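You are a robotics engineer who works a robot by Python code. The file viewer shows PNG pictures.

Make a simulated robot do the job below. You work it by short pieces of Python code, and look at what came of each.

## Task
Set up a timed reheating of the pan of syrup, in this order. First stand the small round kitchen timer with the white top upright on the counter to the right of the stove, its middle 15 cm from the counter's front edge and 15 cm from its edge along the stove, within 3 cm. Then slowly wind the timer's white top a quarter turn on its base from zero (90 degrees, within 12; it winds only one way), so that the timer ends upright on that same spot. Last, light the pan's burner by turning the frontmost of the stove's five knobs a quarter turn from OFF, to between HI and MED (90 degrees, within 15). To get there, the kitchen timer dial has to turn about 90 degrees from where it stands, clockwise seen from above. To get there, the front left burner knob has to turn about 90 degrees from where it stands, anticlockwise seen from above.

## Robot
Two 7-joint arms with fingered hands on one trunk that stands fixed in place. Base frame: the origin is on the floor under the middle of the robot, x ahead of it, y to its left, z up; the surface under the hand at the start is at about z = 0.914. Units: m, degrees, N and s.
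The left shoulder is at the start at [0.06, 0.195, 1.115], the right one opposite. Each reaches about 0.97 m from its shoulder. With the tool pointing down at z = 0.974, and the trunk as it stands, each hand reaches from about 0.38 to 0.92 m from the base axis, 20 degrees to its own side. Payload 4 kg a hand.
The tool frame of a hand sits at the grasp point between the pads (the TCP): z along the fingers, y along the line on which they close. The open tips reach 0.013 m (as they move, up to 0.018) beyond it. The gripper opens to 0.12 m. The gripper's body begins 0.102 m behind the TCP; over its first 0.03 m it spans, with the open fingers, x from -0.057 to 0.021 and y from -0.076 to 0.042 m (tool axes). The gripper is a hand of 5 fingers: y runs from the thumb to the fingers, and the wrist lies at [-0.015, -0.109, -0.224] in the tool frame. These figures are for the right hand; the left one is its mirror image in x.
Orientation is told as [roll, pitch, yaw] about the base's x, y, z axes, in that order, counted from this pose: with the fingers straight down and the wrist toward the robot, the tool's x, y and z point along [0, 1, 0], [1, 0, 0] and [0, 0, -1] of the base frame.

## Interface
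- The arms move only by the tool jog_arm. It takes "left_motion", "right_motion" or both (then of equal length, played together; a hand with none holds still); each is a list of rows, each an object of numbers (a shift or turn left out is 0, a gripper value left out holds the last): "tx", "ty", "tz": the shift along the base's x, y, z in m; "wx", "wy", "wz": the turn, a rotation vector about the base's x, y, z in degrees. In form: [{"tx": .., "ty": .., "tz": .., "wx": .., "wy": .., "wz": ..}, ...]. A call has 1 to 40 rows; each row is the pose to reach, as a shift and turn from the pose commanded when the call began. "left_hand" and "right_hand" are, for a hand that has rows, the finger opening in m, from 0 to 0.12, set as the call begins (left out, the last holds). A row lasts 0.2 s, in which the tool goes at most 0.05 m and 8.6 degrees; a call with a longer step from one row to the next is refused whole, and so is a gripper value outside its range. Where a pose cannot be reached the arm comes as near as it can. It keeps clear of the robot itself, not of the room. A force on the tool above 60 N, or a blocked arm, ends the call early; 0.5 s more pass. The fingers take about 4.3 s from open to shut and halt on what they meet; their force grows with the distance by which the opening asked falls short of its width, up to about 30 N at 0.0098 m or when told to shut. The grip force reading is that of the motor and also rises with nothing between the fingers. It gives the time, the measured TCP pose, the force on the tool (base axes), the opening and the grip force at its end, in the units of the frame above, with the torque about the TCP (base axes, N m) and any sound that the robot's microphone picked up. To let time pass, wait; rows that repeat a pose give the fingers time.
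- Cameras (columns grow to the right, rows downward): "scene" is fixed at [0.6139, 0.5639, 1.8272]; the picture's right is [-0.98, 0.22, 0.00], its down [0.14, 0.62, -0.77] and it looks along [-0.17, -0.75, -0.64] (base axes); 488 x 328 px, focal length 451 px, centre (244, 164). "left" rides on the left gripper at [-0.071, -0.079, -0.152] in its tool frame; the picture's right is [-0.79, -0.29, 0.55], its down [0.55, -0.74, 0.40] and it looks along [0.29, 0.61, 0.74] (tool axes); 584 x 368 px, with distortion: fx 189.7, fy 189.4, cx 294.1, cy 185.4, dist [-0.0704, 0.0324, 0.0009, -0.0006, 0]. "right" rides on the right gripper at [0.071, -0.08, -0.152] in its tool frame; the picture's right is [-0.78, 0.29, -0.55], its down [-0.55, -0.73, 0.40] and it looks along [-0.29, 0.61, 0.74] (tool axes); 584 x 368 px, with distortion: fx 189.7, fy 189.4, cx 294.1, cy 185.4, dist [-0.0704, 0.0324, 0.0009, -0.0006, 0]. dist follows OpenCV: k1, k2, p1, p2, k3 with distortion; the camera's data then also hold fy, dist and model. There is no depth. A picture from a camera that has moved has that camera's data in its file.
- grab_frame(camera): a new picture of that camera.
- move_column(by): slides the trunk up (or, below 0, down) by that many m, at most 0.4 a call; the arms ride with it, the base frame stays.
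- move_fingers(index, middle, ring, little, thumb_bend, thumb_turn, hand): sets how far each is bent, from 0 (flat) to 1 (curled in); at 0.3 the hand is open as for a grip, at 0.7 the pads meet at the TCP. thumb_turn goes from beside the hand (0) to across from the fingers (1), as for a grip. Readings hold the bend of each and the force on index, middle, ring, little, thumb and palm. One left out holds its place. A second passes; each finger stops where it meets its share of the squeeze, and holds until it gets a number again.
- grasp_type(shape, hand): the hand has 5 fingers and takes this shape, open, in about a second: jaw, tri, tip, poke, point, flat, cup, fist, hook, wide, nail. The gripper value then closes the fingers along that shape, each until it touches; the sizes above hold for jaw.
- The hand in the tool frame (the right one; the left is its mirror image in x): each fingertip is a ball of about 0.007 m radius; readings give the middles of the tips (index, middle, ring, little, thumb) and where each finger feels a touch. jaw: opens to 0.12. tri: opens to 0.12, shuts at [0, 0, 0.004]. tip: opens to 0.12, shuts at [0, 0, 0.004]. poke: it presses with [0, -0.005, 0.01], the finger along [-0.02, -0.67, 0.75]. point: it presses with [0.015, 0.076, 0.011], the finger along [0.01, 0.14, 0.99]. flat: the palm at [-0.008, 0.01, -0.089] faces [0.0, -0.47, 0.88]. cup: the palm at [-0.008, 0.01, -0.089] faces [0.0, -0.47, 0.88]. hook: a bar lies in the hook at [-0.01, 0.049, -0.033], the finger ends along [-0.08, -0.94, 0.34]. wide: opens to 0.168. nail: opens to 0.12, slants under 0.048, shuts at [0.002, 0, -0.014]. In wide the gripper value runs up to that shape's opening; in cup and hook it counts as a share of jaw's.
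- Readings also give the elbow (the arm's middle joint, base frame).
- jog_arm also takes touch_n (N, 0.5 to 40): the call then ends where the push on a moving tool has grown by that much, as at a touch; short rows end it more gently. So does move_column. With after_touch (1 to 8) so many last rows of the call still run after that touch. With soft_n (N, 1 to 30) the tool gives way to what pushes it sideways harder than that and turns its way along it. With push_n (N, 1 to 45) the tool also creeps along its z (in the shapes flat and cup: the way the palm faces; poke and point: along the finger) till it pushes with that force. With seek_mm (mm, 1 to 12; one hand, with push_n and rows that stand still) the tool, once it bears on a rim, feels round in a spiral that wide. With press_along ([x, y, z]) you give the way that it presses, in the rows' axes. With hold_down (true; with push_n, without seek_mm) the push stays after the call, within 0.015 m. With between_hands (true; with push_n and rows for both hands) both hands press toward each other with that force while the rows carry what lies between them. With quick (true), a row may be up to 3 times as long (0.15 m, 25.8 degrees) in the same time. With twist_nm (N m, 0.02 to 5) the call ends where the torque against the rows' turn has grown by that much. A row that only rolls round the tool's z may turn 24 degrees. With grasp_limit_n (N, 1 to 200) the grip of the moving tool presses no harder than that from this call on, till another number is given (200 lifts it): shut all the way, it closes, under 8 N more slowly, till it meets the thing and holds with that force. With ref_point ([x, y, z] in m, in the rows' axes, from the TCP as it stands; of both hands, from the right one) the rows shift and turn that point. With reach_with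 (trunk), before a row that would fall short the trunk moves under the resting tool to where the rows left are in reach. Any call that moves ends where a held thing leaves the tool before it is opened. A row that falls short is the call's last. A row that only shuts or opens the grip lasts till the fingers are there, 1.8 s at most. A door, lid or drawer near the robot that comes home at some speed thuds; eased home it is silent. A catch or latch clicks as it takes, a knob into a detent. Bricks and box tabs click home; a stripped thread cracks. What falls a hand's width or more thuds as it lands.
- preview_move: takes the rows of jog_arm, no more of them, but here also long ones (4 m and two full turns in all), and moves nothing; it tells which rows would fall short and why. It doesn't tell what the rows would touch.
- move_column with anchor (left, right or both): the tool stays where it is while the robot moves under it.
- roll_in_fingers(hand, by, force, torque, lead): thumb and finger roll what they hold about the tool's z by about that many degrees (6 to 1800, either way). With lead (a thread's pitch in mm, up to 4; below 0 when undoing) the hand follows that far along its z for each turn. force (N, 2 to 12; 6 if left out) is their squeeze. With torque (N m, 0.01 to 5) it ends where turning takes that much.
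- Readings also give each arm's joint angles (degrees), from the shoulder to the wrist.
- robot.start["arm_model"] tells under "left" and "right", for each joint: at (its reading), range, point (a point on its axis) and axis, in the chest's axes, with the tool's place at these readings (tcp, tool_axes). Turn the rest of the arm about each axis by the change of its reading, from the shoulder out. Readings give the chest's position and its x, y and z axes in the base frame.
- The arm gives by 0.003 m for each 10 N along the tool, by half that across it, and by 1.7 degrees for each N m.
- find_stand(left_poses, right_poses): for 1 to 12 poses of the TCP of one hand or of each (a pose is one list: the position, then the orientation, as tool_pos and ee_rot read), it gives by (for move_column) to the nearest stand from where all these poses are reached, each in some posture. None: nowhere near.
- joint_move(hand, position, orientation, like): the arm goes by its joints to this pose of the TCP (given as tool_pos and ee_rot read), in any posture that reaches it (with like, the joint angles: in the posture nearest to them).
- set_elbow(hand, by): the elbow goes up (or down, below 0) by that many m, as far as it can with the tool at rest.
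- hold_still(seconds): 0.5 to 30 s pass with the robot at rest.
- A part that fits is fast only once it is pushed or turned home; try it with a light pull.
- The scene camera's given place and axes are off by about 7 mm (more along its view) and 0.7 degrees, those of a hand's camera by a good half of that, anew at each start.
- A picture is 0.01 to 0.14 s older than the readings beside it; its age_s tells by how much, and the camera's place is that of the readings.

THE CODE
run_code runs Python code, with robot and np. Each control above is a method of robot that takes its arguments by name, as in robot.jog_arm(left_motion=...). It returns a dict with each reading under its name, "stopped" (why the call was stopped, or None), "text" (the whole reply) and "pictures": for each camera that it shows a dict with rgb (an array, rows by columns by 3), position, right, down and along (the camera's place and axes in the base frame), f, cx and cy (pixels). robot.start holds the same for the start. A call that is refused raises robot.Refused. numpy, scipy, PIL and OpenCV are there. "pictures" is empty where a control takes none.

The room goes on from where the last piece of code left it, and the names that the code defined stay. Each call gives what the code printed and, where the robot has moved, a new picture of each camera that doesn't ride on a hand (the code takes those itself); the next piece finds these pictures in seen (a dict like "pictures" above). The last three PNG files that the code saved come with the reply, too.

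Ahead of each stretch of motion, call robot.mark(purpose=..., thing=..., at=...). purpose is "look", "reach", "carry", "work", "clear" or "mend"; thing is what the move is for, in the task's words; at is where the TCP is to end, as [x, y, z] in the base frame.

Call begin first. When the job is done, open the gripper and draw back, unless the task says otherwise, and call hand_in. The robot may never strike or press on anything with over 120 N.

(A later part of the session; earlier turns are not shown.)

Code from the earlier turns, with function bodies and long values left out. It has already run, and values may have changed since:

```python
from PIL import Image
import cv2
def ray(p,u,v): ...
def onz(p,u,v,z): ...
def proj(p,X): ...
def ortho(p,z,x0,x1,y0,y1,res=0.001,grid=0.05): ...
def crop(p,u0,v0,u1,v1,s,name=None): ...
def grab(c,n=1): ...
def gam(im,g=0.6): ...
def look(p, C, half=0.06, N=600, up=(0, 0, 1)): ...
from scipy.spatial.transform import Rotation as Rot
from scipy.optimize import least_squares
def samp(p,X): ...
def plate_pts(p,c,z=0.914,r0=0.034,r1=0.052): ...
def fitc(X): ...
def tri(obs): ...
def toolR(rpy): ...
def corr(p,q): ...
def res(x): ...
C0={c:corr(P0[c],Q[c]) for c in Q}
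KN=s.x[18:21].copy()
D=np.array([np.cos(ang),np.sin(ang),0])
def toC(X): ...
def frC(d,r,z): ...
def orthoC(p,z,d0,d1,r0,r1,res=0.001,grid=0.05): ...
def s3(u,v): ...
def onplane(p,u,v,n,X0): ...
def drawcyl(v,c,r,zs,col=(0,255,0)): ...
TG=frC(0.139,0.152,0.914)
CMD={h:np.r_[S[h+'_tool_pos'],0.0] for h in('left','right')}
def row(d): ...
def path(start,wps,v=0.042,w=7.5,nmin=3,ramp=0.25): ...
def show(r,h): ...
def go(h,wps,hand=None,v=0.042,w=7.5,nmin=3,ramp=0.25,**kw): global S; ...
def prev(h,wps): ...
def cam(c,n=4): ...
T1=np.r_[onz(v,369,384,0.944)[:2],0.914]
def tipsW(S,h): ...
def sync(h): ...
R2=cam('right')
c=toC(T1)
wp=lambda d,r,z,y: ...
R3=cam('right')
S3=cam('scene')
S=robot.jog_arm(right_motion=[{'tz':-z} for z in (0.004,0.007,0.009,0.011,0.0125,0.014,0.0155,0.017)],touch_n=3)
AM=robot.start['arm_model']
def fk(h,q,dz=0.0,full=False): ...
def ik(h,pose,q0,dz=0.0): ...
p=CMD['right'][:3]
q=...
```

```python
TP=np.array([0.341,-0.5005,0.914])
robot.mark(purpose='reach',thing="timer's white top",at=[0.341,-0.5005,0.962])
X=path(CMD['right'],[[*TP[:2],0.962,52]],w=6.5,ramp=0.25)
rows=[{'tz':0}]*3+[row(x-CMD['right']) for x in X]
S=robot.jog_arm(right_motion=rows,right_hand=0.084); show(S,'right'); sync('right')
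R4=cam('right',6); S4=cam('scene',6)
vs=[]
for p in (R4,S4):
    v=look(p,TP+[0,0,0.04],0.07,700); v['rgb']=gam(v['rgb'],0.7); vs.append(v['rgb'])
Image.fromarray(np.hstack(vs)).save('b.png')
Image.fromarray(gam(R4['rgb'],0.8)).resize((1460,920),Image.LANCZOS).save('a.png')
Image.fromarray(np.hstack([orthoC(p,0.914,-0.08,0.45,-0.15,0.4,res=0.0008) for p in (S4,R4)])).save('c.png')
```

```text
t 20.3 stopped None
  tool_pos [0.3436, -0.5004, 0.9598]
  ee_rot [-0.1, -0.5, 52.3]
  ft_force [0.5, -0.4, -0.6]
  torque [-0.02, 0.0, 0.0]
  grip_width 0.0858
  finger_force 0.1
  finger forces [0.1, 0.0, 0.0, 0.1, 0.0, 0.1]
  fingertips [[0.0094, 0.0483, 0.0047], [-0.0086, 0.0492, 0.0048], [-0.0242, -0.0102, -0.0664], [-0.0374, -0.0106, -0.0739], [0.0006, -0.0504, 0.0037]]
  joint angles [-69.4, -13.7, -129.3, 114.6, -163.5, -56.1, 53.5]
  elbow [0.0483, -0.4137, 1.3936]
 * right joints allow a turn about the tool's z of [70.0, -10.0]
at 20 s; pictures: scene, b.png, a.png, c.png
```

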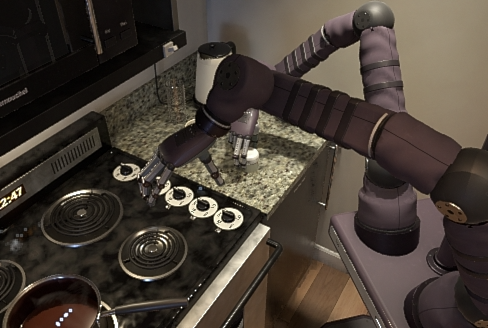

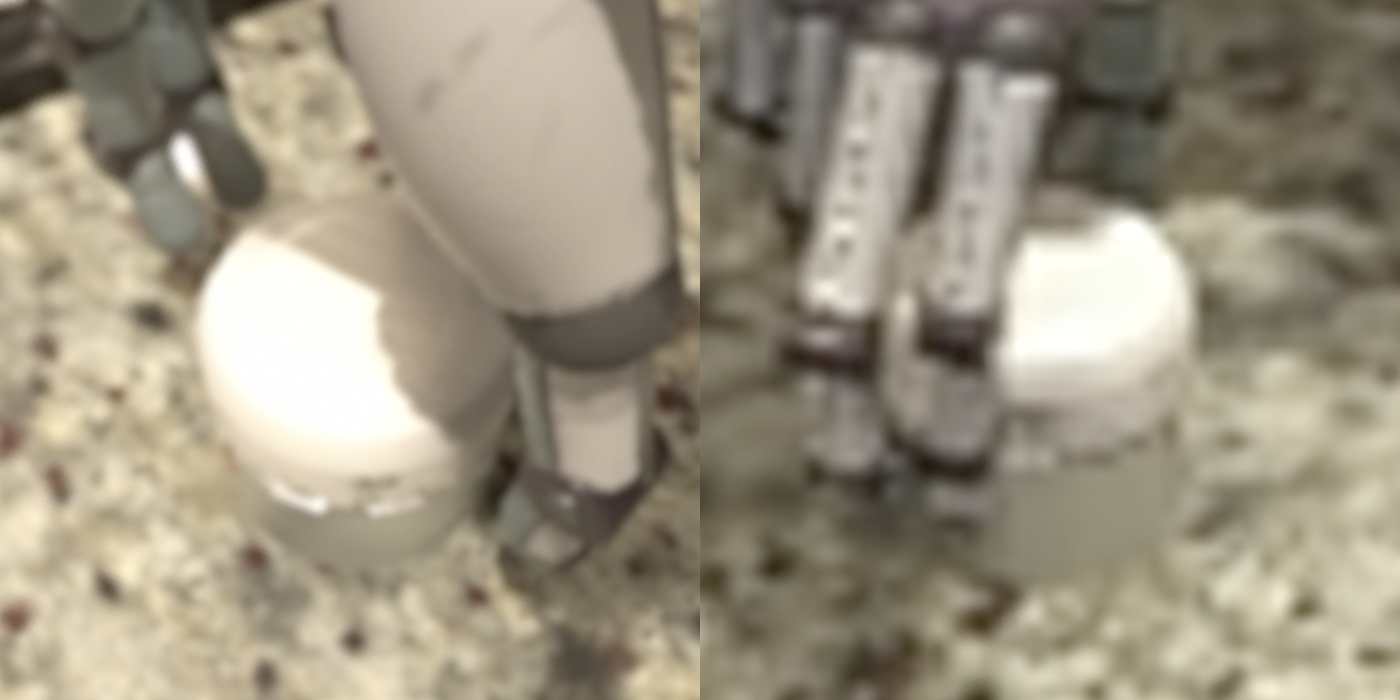

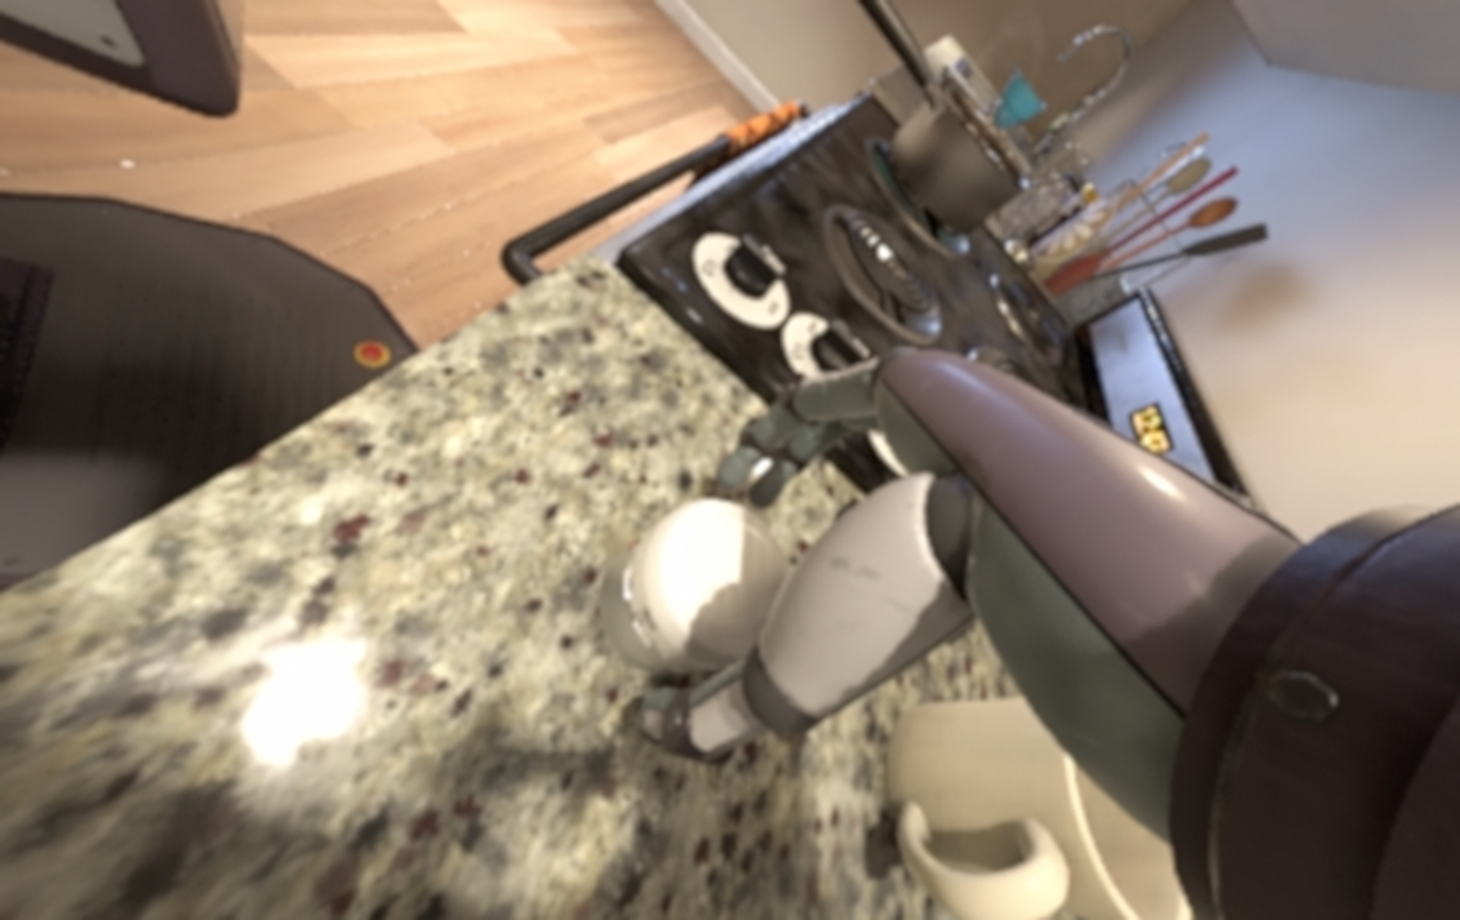

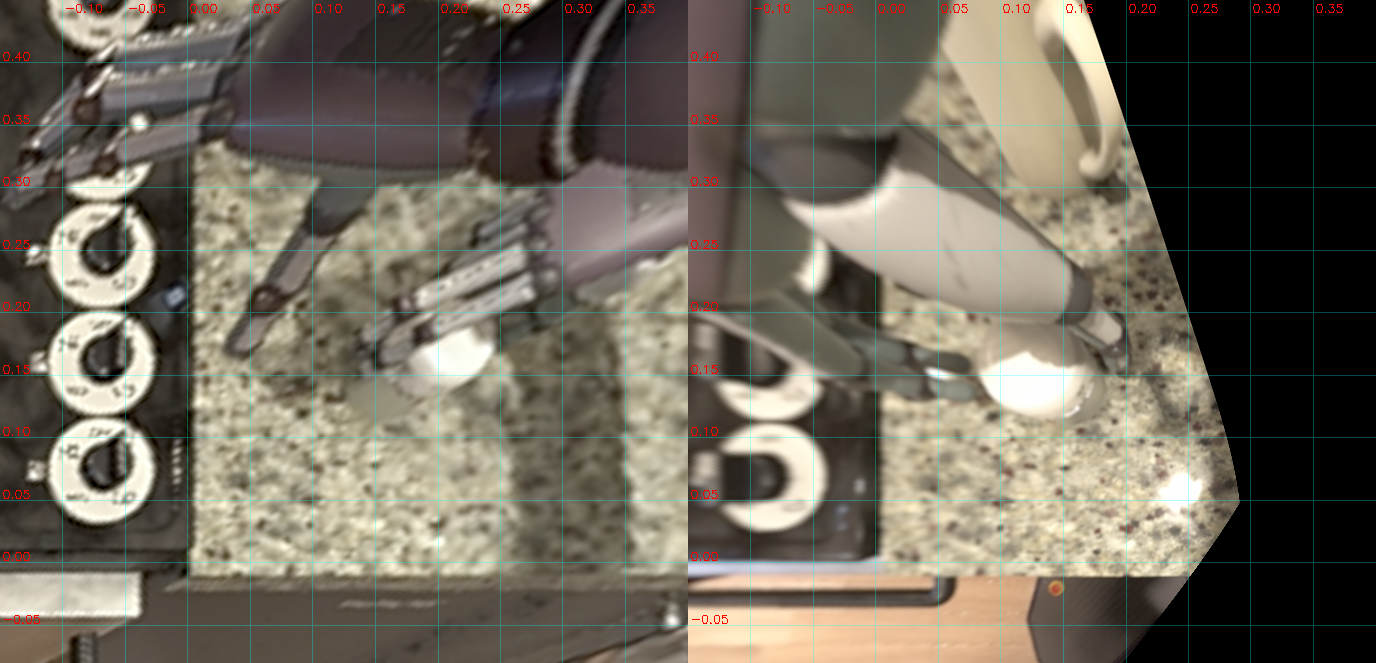

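```python
robot.mark(purpose='work',thing="timer's white top",at=[0.341,-0.5005,0.960])
S=robot.jog_arm(right_motion=[{'tx':-0.002,'tz':0.002}],right_hand=0.045,grasp_limit_n=22); show(S,'right'); sync('right')
R5=cam('right',6); S5=cam('scene',6); G5=S
if S['right_finger_force']>12:
    ang=[0,0,0,0,-1,-3,-6,-9,-12,-15,-18,-21,-24,-27,-29,-30]
    S=robot.jog_arm(right_motion=[{'wz':a} for a in ang],push_n=8,hold_down=True); show(S,'right'); sync('right')
R6=cam('right',6); S6=cam('scene',6)
def pair(ps,name,C=None,half=0.06,N=500):
    C=TP+[0,0,0.035] if C is None else C
    Image.fromarray(np.hstack([gam(look(p,C,half,N)['rgb'],0.8) for p in ps])).save(name)
pair([S4,S5,S6],'a.png'); pair([R4,R5,R6],'b.png')
```

```text
t 21.0 stopped None
  tool_pos [0.3396, -0.5013, 0.9632]
  ee_rot [-0.1, -0.2, 52.3]
  ft_force [-0.6, -1.3, 0.3]
  torque [0.0, 0.0, 0.0]
  grip_width 0.058
  finger_force 12.0
  finger forces [2.0, 0.9, 0.0, 0.0, 3.8, 0.0]
  fingertips [[0.009, 0.0338, 0.0056], [-0.0087, 0.0359, 0.005], [-0.0242, -0.0102, -0.0664], [-0.0374, -0.0106, -0.0739], [-0.0002, -0.0367, 0.0042]]
  joint angles [-68.7, -13.0, -129.1, 114.8, -163.0, -56.5, 52.9]
  elbow [0.051, -0.4086, 1.3995]
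 * right_touch [[0.0067, 0.029, 0.0064], [-0.0064, 0.0299, 0.006], None, None, [0.0005, -0.0314, 0.0044]]
 * right joints allow a turn about the tool's z of [70.0, -10.0]
at 21 s; pictures: scene, a.png, b.png
```

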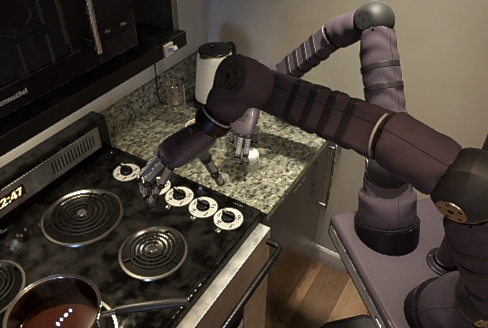

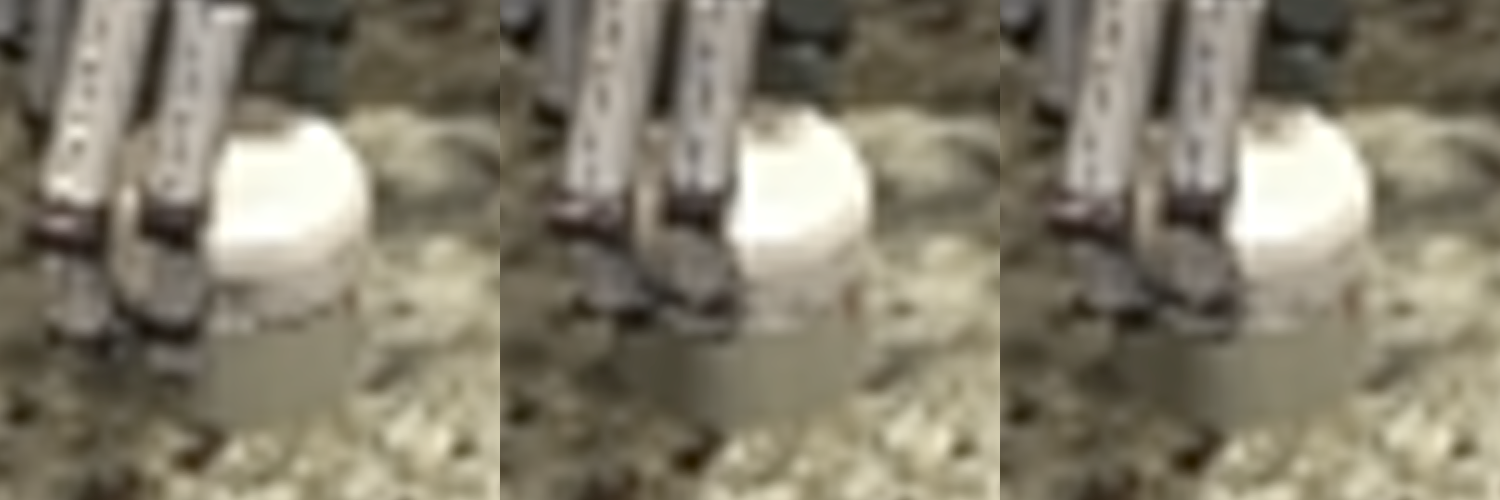

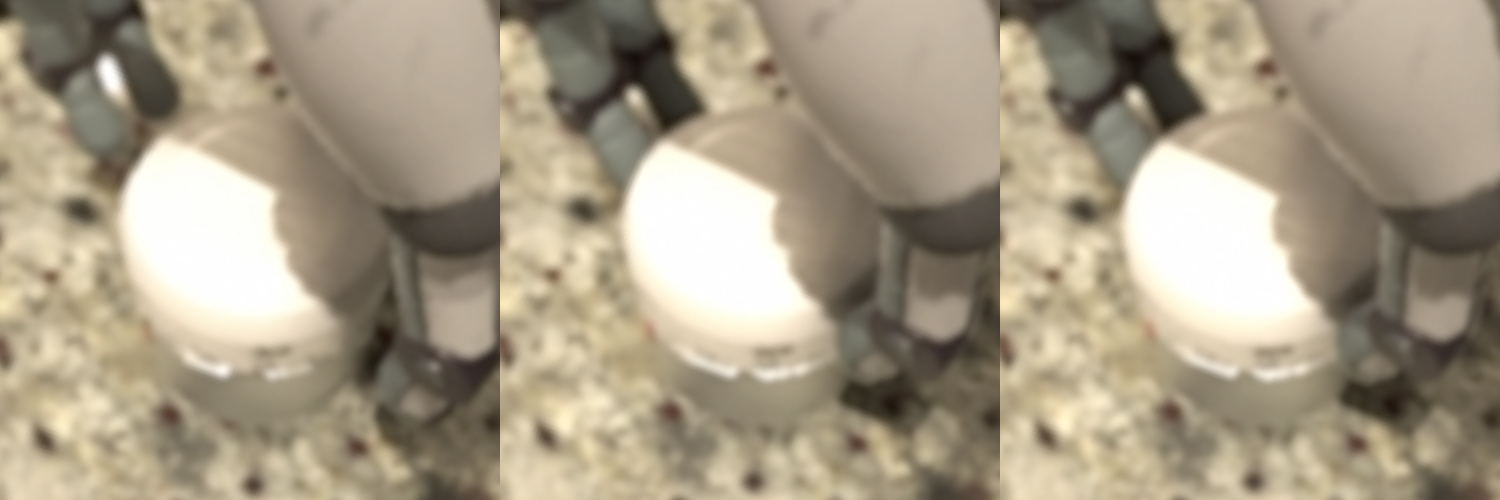

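```python
ang=[0,0,0,0,-1,-3,-6,-9,-12,-15,-18,-21,-24,-27,-29,-30]
S=robot.jog_arm(right_motion=[{'wz':a} for a in ang],push_n=8,hold_down=True); show(S,'right'); sync('right')
R6=cam('right',4); S6=cam('scene',4)
pair([S4,S5,S6],'a.png'); pair([R4,R5,R6],'b.png')
```

```text
t 24.6 stopped None
  tool_pos [0.3415, -0.5011, 0.963]
  ee_rot [0.1, 0.2, 22.6]
  ft_force [0.8, -0.1, 8.6]
  torque [0.01, 0.0, 0.02]
  grip_width 0.0521
  finger_force 20.4
  finger forces [11.1, 11.9, 0.0, 0.0, 22.1, 0.0]
  fingertips [[0.0091, 0.0325, 0.0052], [-0.0076, 0.0329, 0.0056], [-0.0235, -0.0057, -0.0786], [-0.038, -0.007, -0.0843], [-0.0008, -0.0367, 0.0039]]
  joint angles [-58.0, 0.5, -124.5, 130.1, -133.1, -42.0, 51.4]
  elbow [0.0771, -0.3442, 1.4365]
 * right_still pressing with 8
 * right_touch [[0.0078, 0.0275, 0.0046], [-0.0069, 0.0289, 0.0049], None, None, [0.0, -0.0322, 0.0041]]
 * right joints allow a turn about the tool's z of [40.0, -40.0]
at 25 s; pictures: scene, a.png, b.png
```

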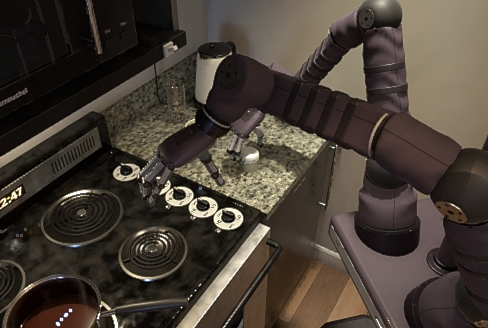

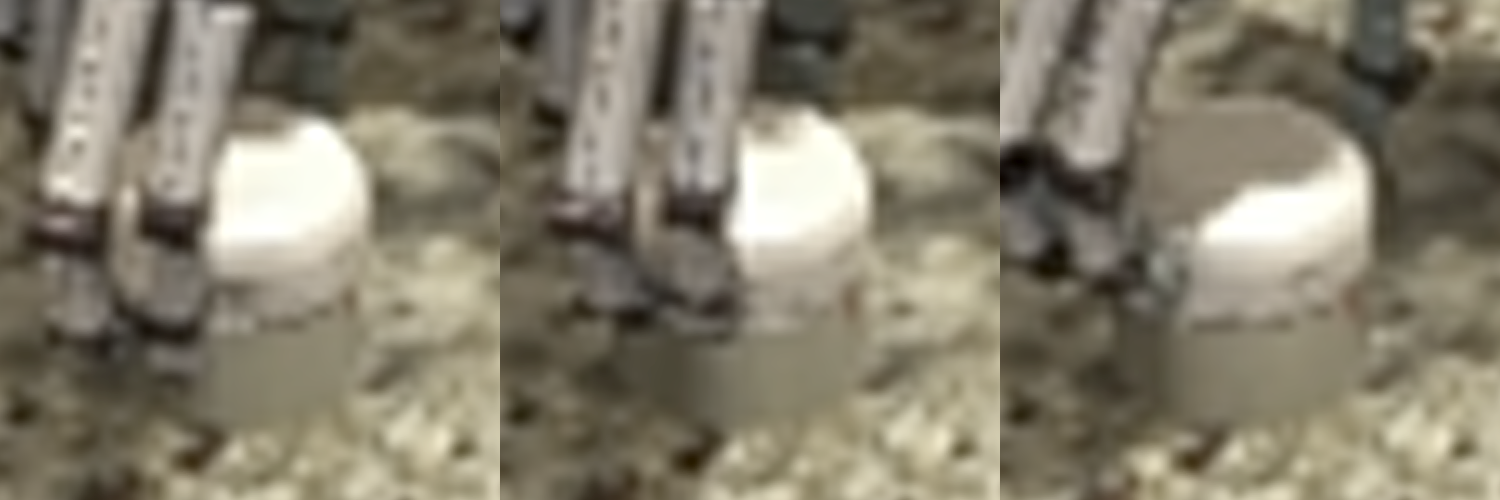

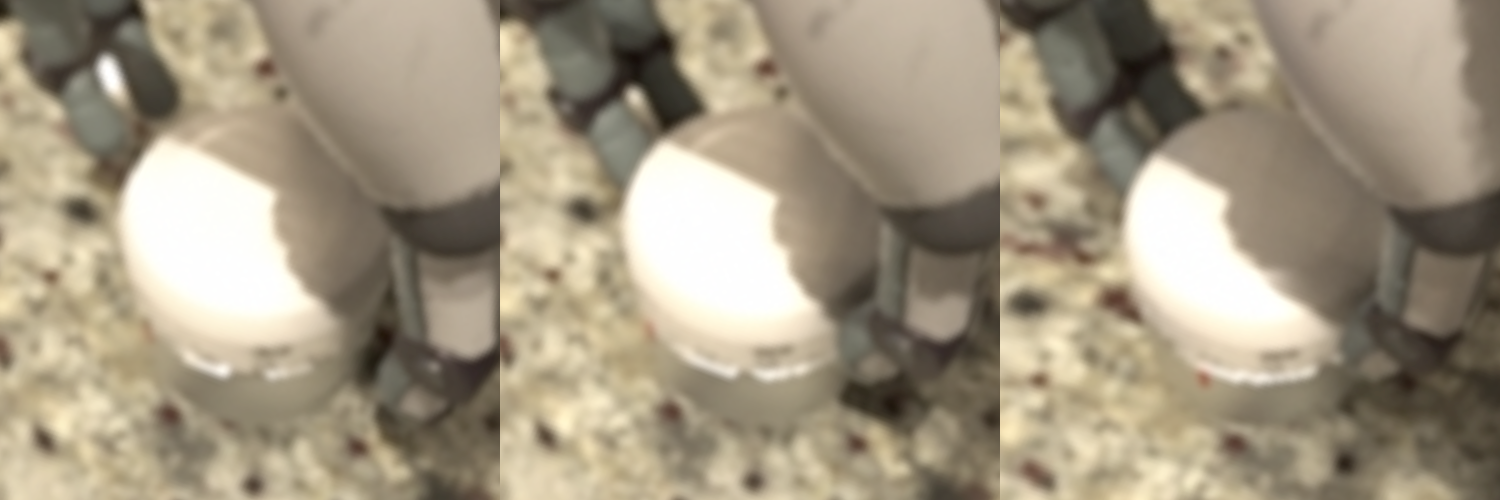

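```python
def unwrap(p,c,r=0.0315,a0=0,a1=240,z0=0.930,z1=0.968,s=5):
    az=np.radians(np.arange(a0,a1,1/s)); zs=np.arange(z1,z0,-0.0002); A,Z=np.meshgrid(az,zs)
    X=np.stack([c[0]+r*np.cos(A),c[1]+r*np.sin(A),Z],-1); uv=proj(p,X).astype(np.float32)
    im=gam(cv2.remap(p['rgb'],uv[...,0],uv[...,1],cv2.INTER_CUBIC),0.9)
    vis=((p['position']-X)[...,0]*np.cos(A)+(p['position']-X)[...,1]*np.sin(A))>0
    im[~vis]=0
    for a in range(a0,a1,10):
        x=int((a-a0)*s); cv2.line(im,(x,im.shape[0]-12),(x,im.shape[0]),(0,255,255),1); cv2.putText(im,str(a),(x+2,im.shape[0]-3),0,0.4,(255,255,0),1)
    return im
Image.fromarray(np.vstack([unwrap(R2,[0.6166,-0.7118]),unwrap(R5,TP),unwrap(R6,TP)])).save('a.png')
p=CMD['right'][:3]
prev('right',[[*p,y] for y in range(20,-47,-3)])
```

```text
every row is in reach
right fingertips at the last pose, as now bent (base frame): [[0.369, -0.518, 0.954], [0.357, -0.53, 0.954], [0.319, -0.513, 1.038], [0.308, -0.522, 1.043], [0.314, -0.475, 0.955]]
at 25 s; pictures: scene, a.png
```

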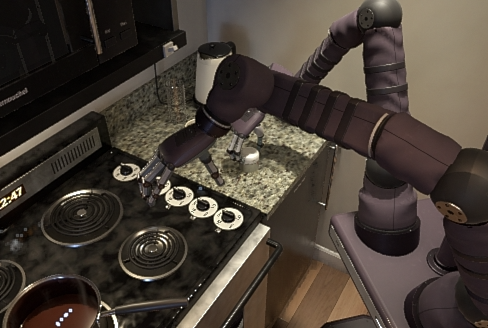

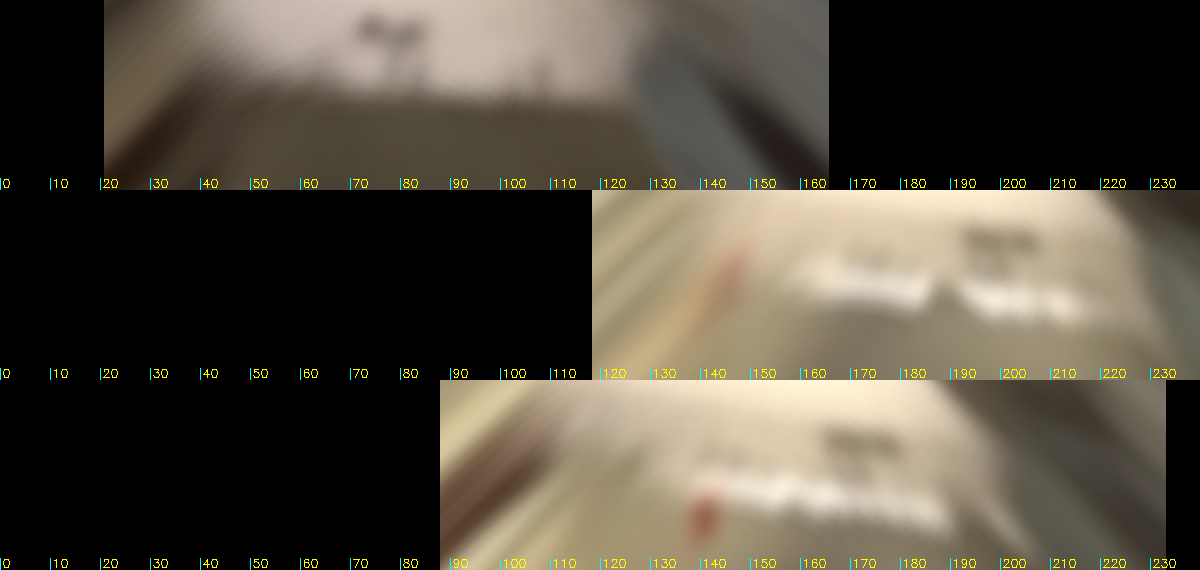

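```python
ang=[-1,-3]+list(range(-6,-61,-3))+[-62,-63]
S=robot.jog_arm(right_motion=[{'wz':a} for a in ang],push_n=8,hold_down=True); show(S,'right'); sync('right')
R7=cam('right',4); S7=cam('scene',4)
pair([S5,S6,S7],'a.png'); pair([R5,R6,R7],'b.png')
Image.fromarray(np.vstack([unwrap(R5,TP),unwrap(R7,TP),unwrap(S5,TP),unwrap(S7,TP)])).save('c.png')
```

```text
t 29.9 stopped None
  tool_pos [0.3405, -0.5013, 0.9623]
  ee_rot [0.1, -0.1, -40.9]
  ft_force [-1.3, -3.7, 8.5]
  torque [-0.01, -0.01, 0.03]
  grip_width 0.0514
  finger_force 19.3
  finger forces [10.0, 11.8, 0.1, 0.1, 20.7, 0.0]
  fingertips [[0.0091, 0.0325, 0.0052], [-0.0089, 0.0333, 0.0047], [-0.0235, -0.0057, -0.0786], [-0.038, -0.007, -0.0843], [-0.0001, -0.0354, 0.004]]
  joint angles [-60.4, 25.3, -109.8, 147.5, -44.9, -16.8, 45.4]
  elbow [0.159, -0.2074, 1.4549]
 * right_still pressing with 8
 * right_touch [[0.0085, 0.0285, 0.0053], [-0.0074, 0.0287, 0.0041], None, None, [-0.0009, -0.0328, 0.0042]]
 * right joints allow a turn about the tool's z of [220.0, -100.0]
at 30 s; pictures: scene, a.png, b.png, c.png
```

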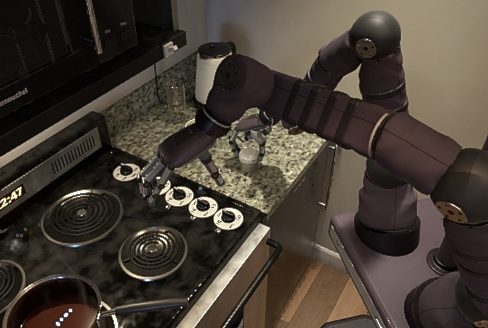

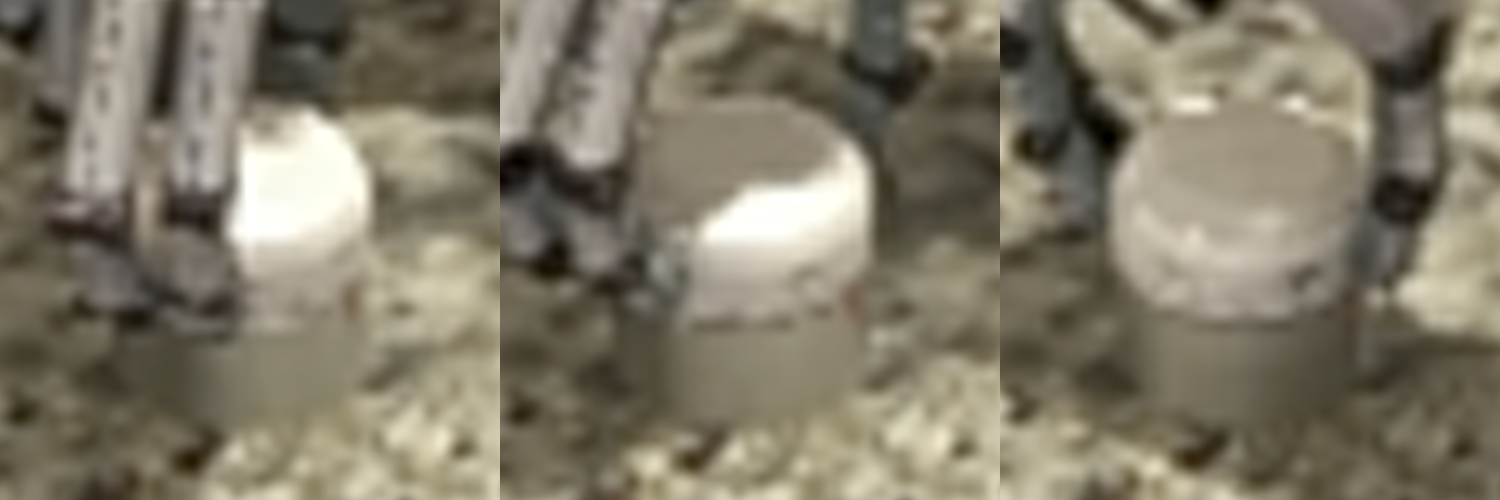

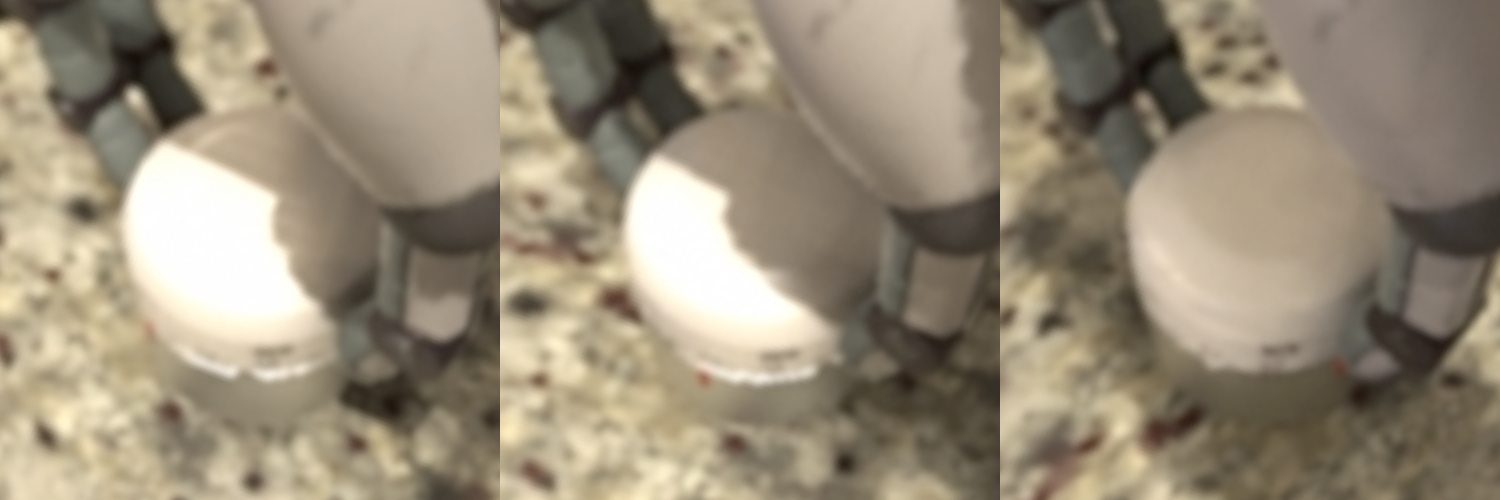

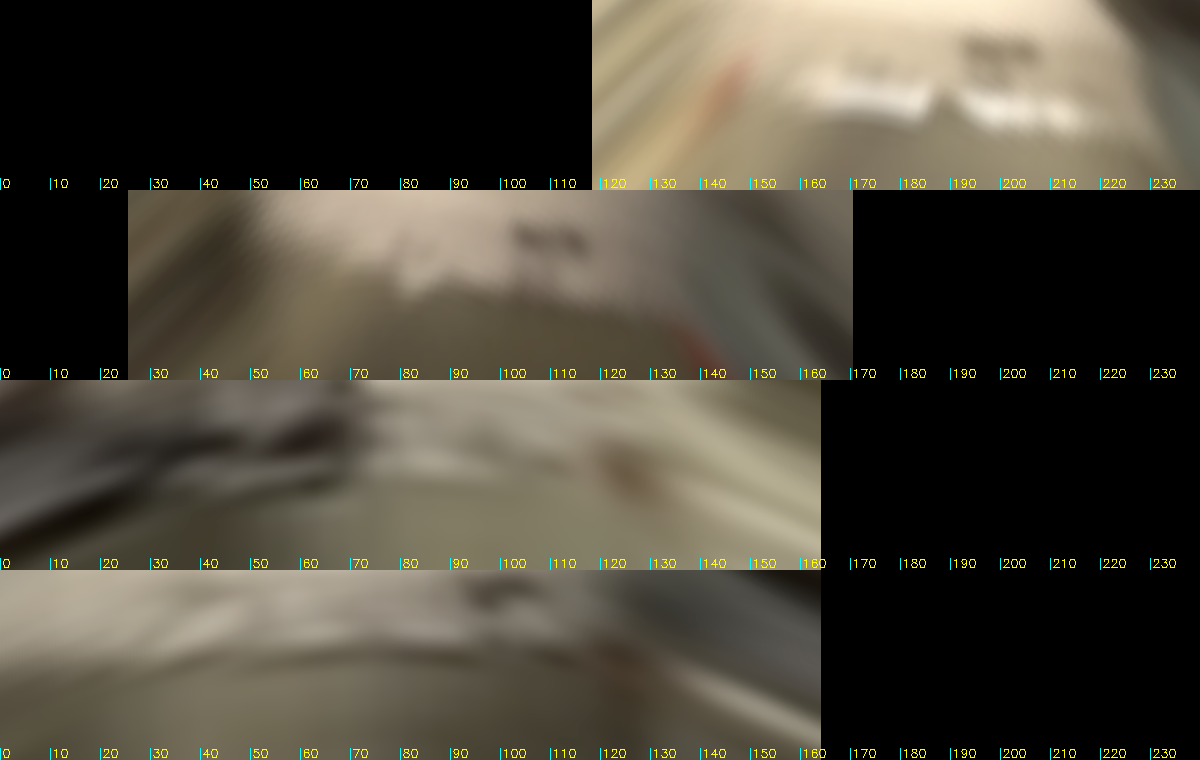

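```python
E=frC(0.15,0.22,1.12)
robot.mark(purpose='clear',thing='kitchen timer',at=[float(x) for x in E])
st0=CMD['right']+[0,0,0.003,0]
X=path(st0,[[*CMD['right'][:2],1.01,-41],[*E,-35]],v=0.032,ramp=0.3)
rows=[{'tz':0.002},{'tz':0.003},{'tz':0.003}]+[row(x-CMD['right']) for x in X]
print(robot.preview_move(right_motion=rows)['text'])
S=robot.jog_arm(right_motion=rows,right_hand=0.095); show(S,'right'); sync('right')
R8=cam('right',4); S8=cam('scene',4)
pair([S7,S8,R8],'a.png')
vs=[]
for p in (R4,R6,R8,S8,C0['left'],C0['right']):
    v=look(p,KN+[0,0,0.012],0.05,500); v['rgb']=gam(v['rgb'],0.55); drawcyl(v,KN,0.0412,[KN[2]])
    for h,col in((0.01,(255,0,0)),(0.02,(255,255,0)),(0.03,(0,255,255))):
        for t in np.linspace(-0.019,0.019,9):
            u=proj(v,KN+t*D+[0,0,h]); cv2.circle(v['rgb'],(int(u[0]),int(u[1])),2,col,-1)
    vs.append(v['rgb'])
Image.fromarray(np.vstack([np.hstack(vs[:3]),np.hstack(vs[3:])])).save('b.png')
```

```text
every row is in reach
right fingertips at the last pose, as now bent (base frame): [[0.332, -0.567, 1.111], [0.323, -0.582, 1.111], [0.282, -0.572, 1.195], [0.273, -0.583, 1.2], [0.271, -0.536, 1.112]]
t 33.6 stopped None
  tool_pos [0.3009, -0.5579, 1.115]
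  ee_rot [-0.2, 0.2, -34.8]
  ft_force [0.7, 0.6, 0.0]
  torque [-0.03, 0.01, 0.0]
  grip_width 0.094
  finger_force 0.0
  finger forces [0.0, 0.1, 0.0, 0.1, 0.1, 0.0]
  fingertips [[0.009, 0.054, 0.0043], [-0.0076, 0.0552, 0.0036], [-0.0243, -0.0096, -0.0658], [-0.0364, -0.0109, -0.0734], [-0.0013, -0.0556, 0.0044]]
  joint angles [-88.3, 25.5, -146.6, 117.1, 29.4, 35.6, -41.9]
  elbow [0.0852, -0.1903, 1.4701]
 * right joints allow a turn about the tool's z of [200.0, -190.0]
at 34 s; pictures: scene, a.png, b.png
```

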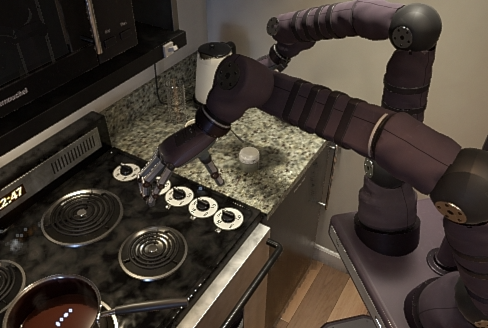

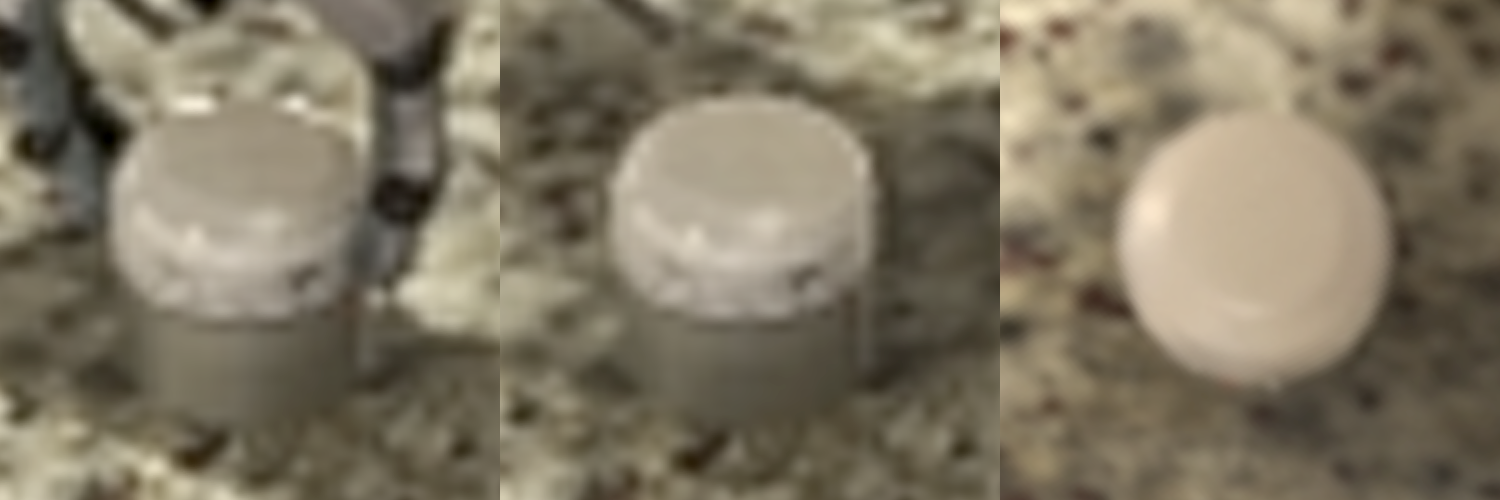

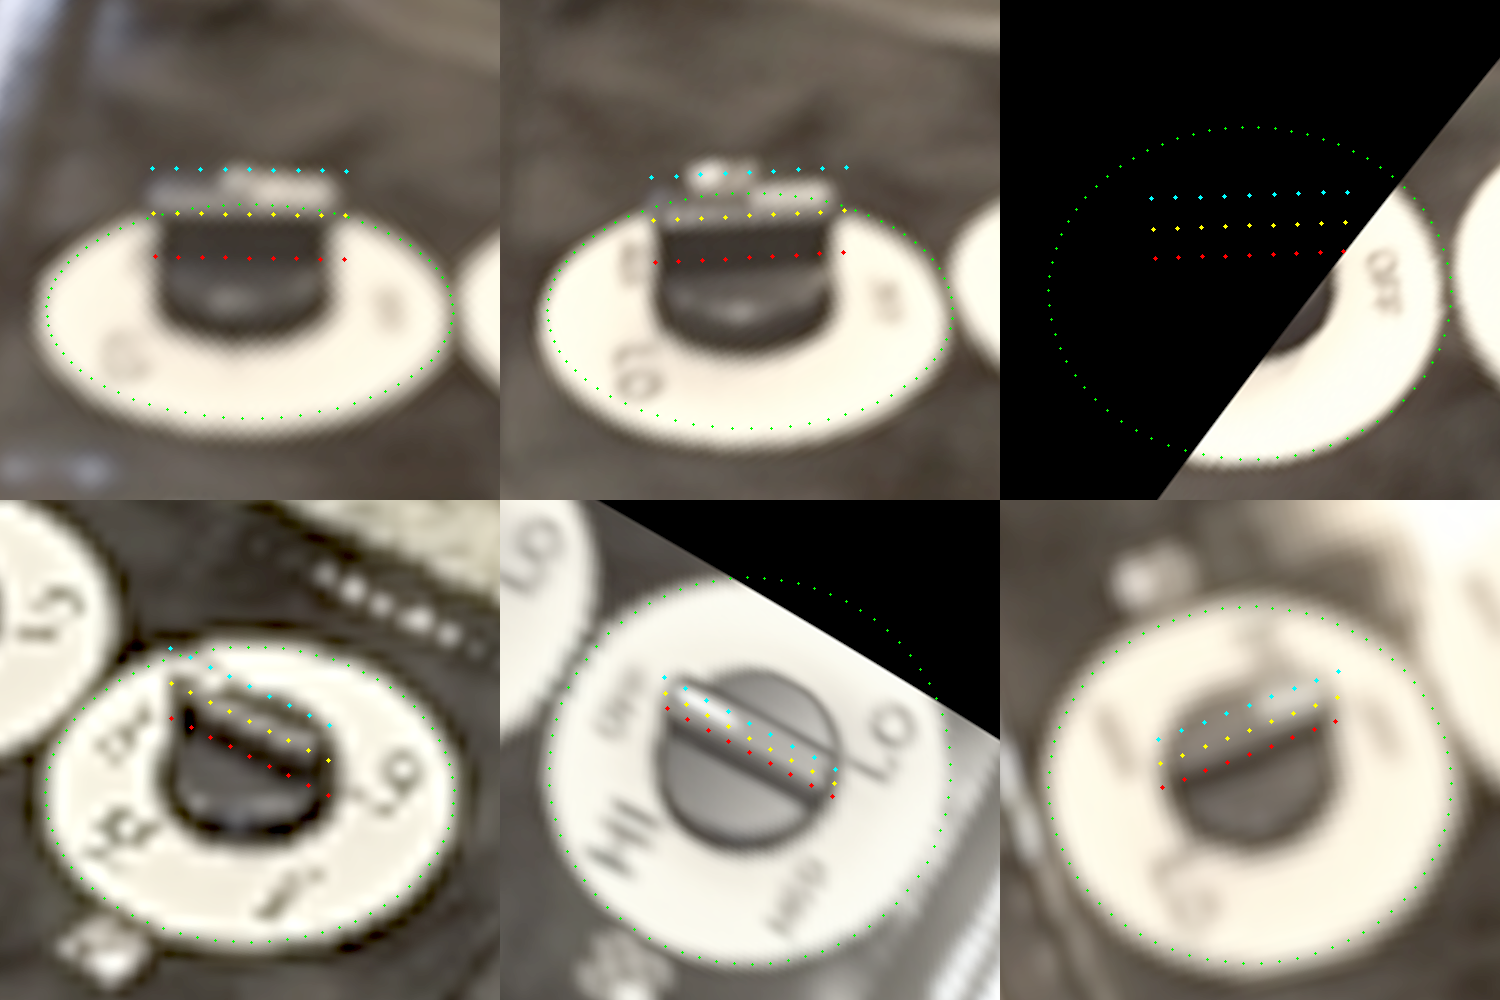

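```python
sync('left')
K1=np.array([0.452,-0.291])
X=path(CMD['left'],[[0.47,-0.262,1.08,-112],[*K1,0.99,-135]])
print(len(X))
q=np.array(S['left_joint angles'])
full=list(X)+[[*K1,0.944,y] for y in range(-135,-34,10)]
for i,x in enumerate(full):
    q,e=ik('left',np.array(x),q); pts=fk('left',q,full=True)[2]
    if i%2==0: print(np.round(x,2),q.round(0),round(e,1),toC(pts[3]).round(2),toC(pts[5]).round(2))
prev('left',full)
```

```text
22
[ 0.57 -0.09  1.24 -0.96] [-27.  27.  28.  89. -58.  67.  68.] 0.0 [-0.44 -0.26  1.43] [-0.08 -0.23  1.47]
[ 0.56 -0.1   1.24 -6.93] [-26.  27.  30.  90. -57.  65.  63.] 0.0 [-0.44 -0.26  1.43] [-0.08 -0.23  1.46]
[  0.55  -0.12   1.24 -18.85] [-23.  27.  33.  91. -54.  59.  53.] 0.0 [-0.45 -0.27  1.43] [-0.08 -0.23  1.46]
[  0.54  -0.15   1.22 -35.01] [-19.  28.  39.  92. -50.  53.  38.] 0.0 [-0.44 -0.28  1.42] [-0.08 -0.23  1.45]
[  0.52  -0.17   1.2  -51.35] [-15.  32.  45.  92. -45.  50.  22.] 0.0 [-0.43 -0.3   1.41] [-0.07 -0.23  1.42]
[  0.51  -0.2    1.17 -67.69] [-11.  38.  52.  91. -42.  49.   5.] 0.0 [-0.41 -0.32  1.39] [-0.05 -0.23  1.4 ]
[  0.49  -0.22   1.14 -84.03] [ -9.  46.  58.  88. -40.  52. -11.] 0.0 [-0.38 -0.33  1.36] [-0.02 -0.23  1.37]
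[   0.48   -0.25    1.11 -100.37] [ -9.  55.  63.  84. -39.  57. -26.] 0.0 [-0.34 -0.34  1.32] [ 0.01 -0.22  1.33]
[   0.47   -0.27    1.07 -116.51] [-11.  65.  66.  79. -39.  65. -41.] 0.0 [-0.3  -0.33  1.28] [ 0.04 -0.21  1.29]
[   0.46   -0.28    1.02 -128.36] [-12.  72.  67.  75. -40.  69. -53.] 0.0 [-0.27 -0.32  1.24] [ 0.07 -0.19  1.24]
[   0.45   -0.29    0.99 -134.27] [-14.  76.  67.  72. -41.  72. -58.] 0.0 [-0.26 -0.31  1.22] [ 0.08 -0.18  1.22]
[   0.45   -0.29    0.94 -135.  ] [-12.  79.  64.  74. -43.  68. -60.] 0.0 [-0.25 -0.32  1.2 ] [ 0.08 -0.18  1.17]
[   0.45   -0.29    0.94 -115.  ] [-10.  71.  57.  86. -45.  50. -40.] 0.0 [-0.28 -0.34  1.24] [ 0.05 -0.18  1.17]
[  0.45  -0.29   0.94 -95.  ] [-16.  61.  44.  96. -47.  31. -15.] 0.0 [-0.3  -0.32  1.29] [ 0.01 -0.17  1.17]
[  0.45  -0.29   0.94 -75.  ] [-35.  51.  19. 103. -47.  14.  13.] 0.0 [-0.31 -0.24  1.36] [-0.02 -0.14  1.17]
[  0.45  -0.29   0.94 -55.  ] [-62.  50. -10. 106. -35.   5.  33.] 0.0 [-0.33 -0.12  1.39] [-0.03 -0.11  1.17]
[  0.45  -0.29   0.94 -35.  ] [-80.  57. -27. 104. -24.   8.  50.] 0.0 [-0.34 -0.03  1.37] [-0.04 -0.07  1.17]
every row is in reach
left fingertips at the last pose, as now bent (base frame): [[0.503, -0.332, 0.94], [0.513, -0.319, 0.94], [0.524, -0.305, 0.945], [0.533, -0.293, 0.963], [0.397, -0.251, 0.943]]
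at 34 s; pictures: scene
```

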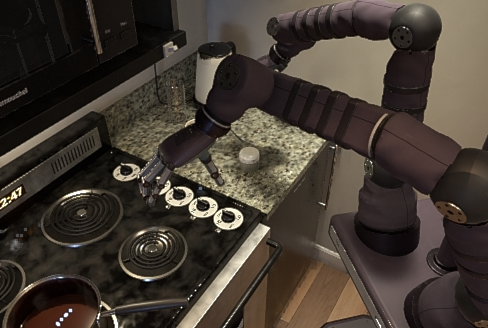

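```python
robot.mark(purpose='reach',thing='front left burner knob',at=[0.452,-0.291,0.944])
S=robot.grasp_type(shape='tri',hand='left')
go('left',[[0.47,-0.262,1.08,-112],[*K1,0.98,-135]],hand=0.034); sync('left')
L9=cam('left',4); S9=cam('scene',4)
KN2=np.r_[K1,0.9185]
def knobview(ps,name,h='left',N=700):
    vs=[]; tp=tipsW(S,h)
    for p in ps:
        v=look(p,KN2+[0,0,0.025],0.06,N); v['rgb']=gam(v['rgb'],0.55); drawcyl(v,KN2,0.0415,[KN2[2]]); drawcyl(v,KN2,0.0185,[0.930],(255,0,0))
        for t in np.linspace(-0.018,0.018,9):
            u=proj(v,np.r_[KN2[:2],0.945]+t*D); cv2.circle(v['rgb'],(int(u[0]),int(u[1])),2,(255,255,0),-1)
        for X in tp[[0,1,4]]:
            u=proj(v,X); cv2.circle(v['rgb'],(int(u[0]),int(u[1])),int(0.007*v['f']/np.linalg.norm(X-v['position'])),(0,255,255),1)
        vs.append(v['rgb'])
    Image.fromarray(np.hstack(vs)).save(name)
knobview([L9,S9],'b.png')
Image.fromarray(gam(L9['rgb'],0.7)).resize((1460,920),Image.LANCZOS).save('a.png')
uv=plate_pts(L9,K1,z=0.9185); print(len(uv),fitc(np.array([onz(L9,*u,0.9185) for u in uv])))
```

```text
t 40.0 stopped None
  tool_pos [0.4518, -0.2902, 0.9823]
  ee_rot [0.0, 0.2, -134.9]
  ft_force [-0.5, -0.3, -0.4]
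  torque [0.02, -0.03, -0.01]
  grip_width 0.0337
  finger_force 0.2
  finger forces [0.0, 0.0, 0.0, 0.0, 0.0, 0.0]
  fingertips [[-0.0085, 0.0237, 0.005], [0.0079, 0.0236, 0.0051], [0.0238, -0.0096, -0.0661], [0.0368, -0.0105, -0.073], [0.0006, -0.0242, 0.0035]]
  joint angles [-13.6, 75.7, 65.0, 73.2, -40.3, 70.4, -59.6]
  elbow [0.3889, 0.1108, 1.2214]
 * left joints allow a turn about the tool's z of [50.0, -220.0]
49 (array([ 0.45161242, -0.28970973,  0.04078616]), np.float64(0.0002667931440036338))
at 40 s; pictures: scene, b.png, a.png
```

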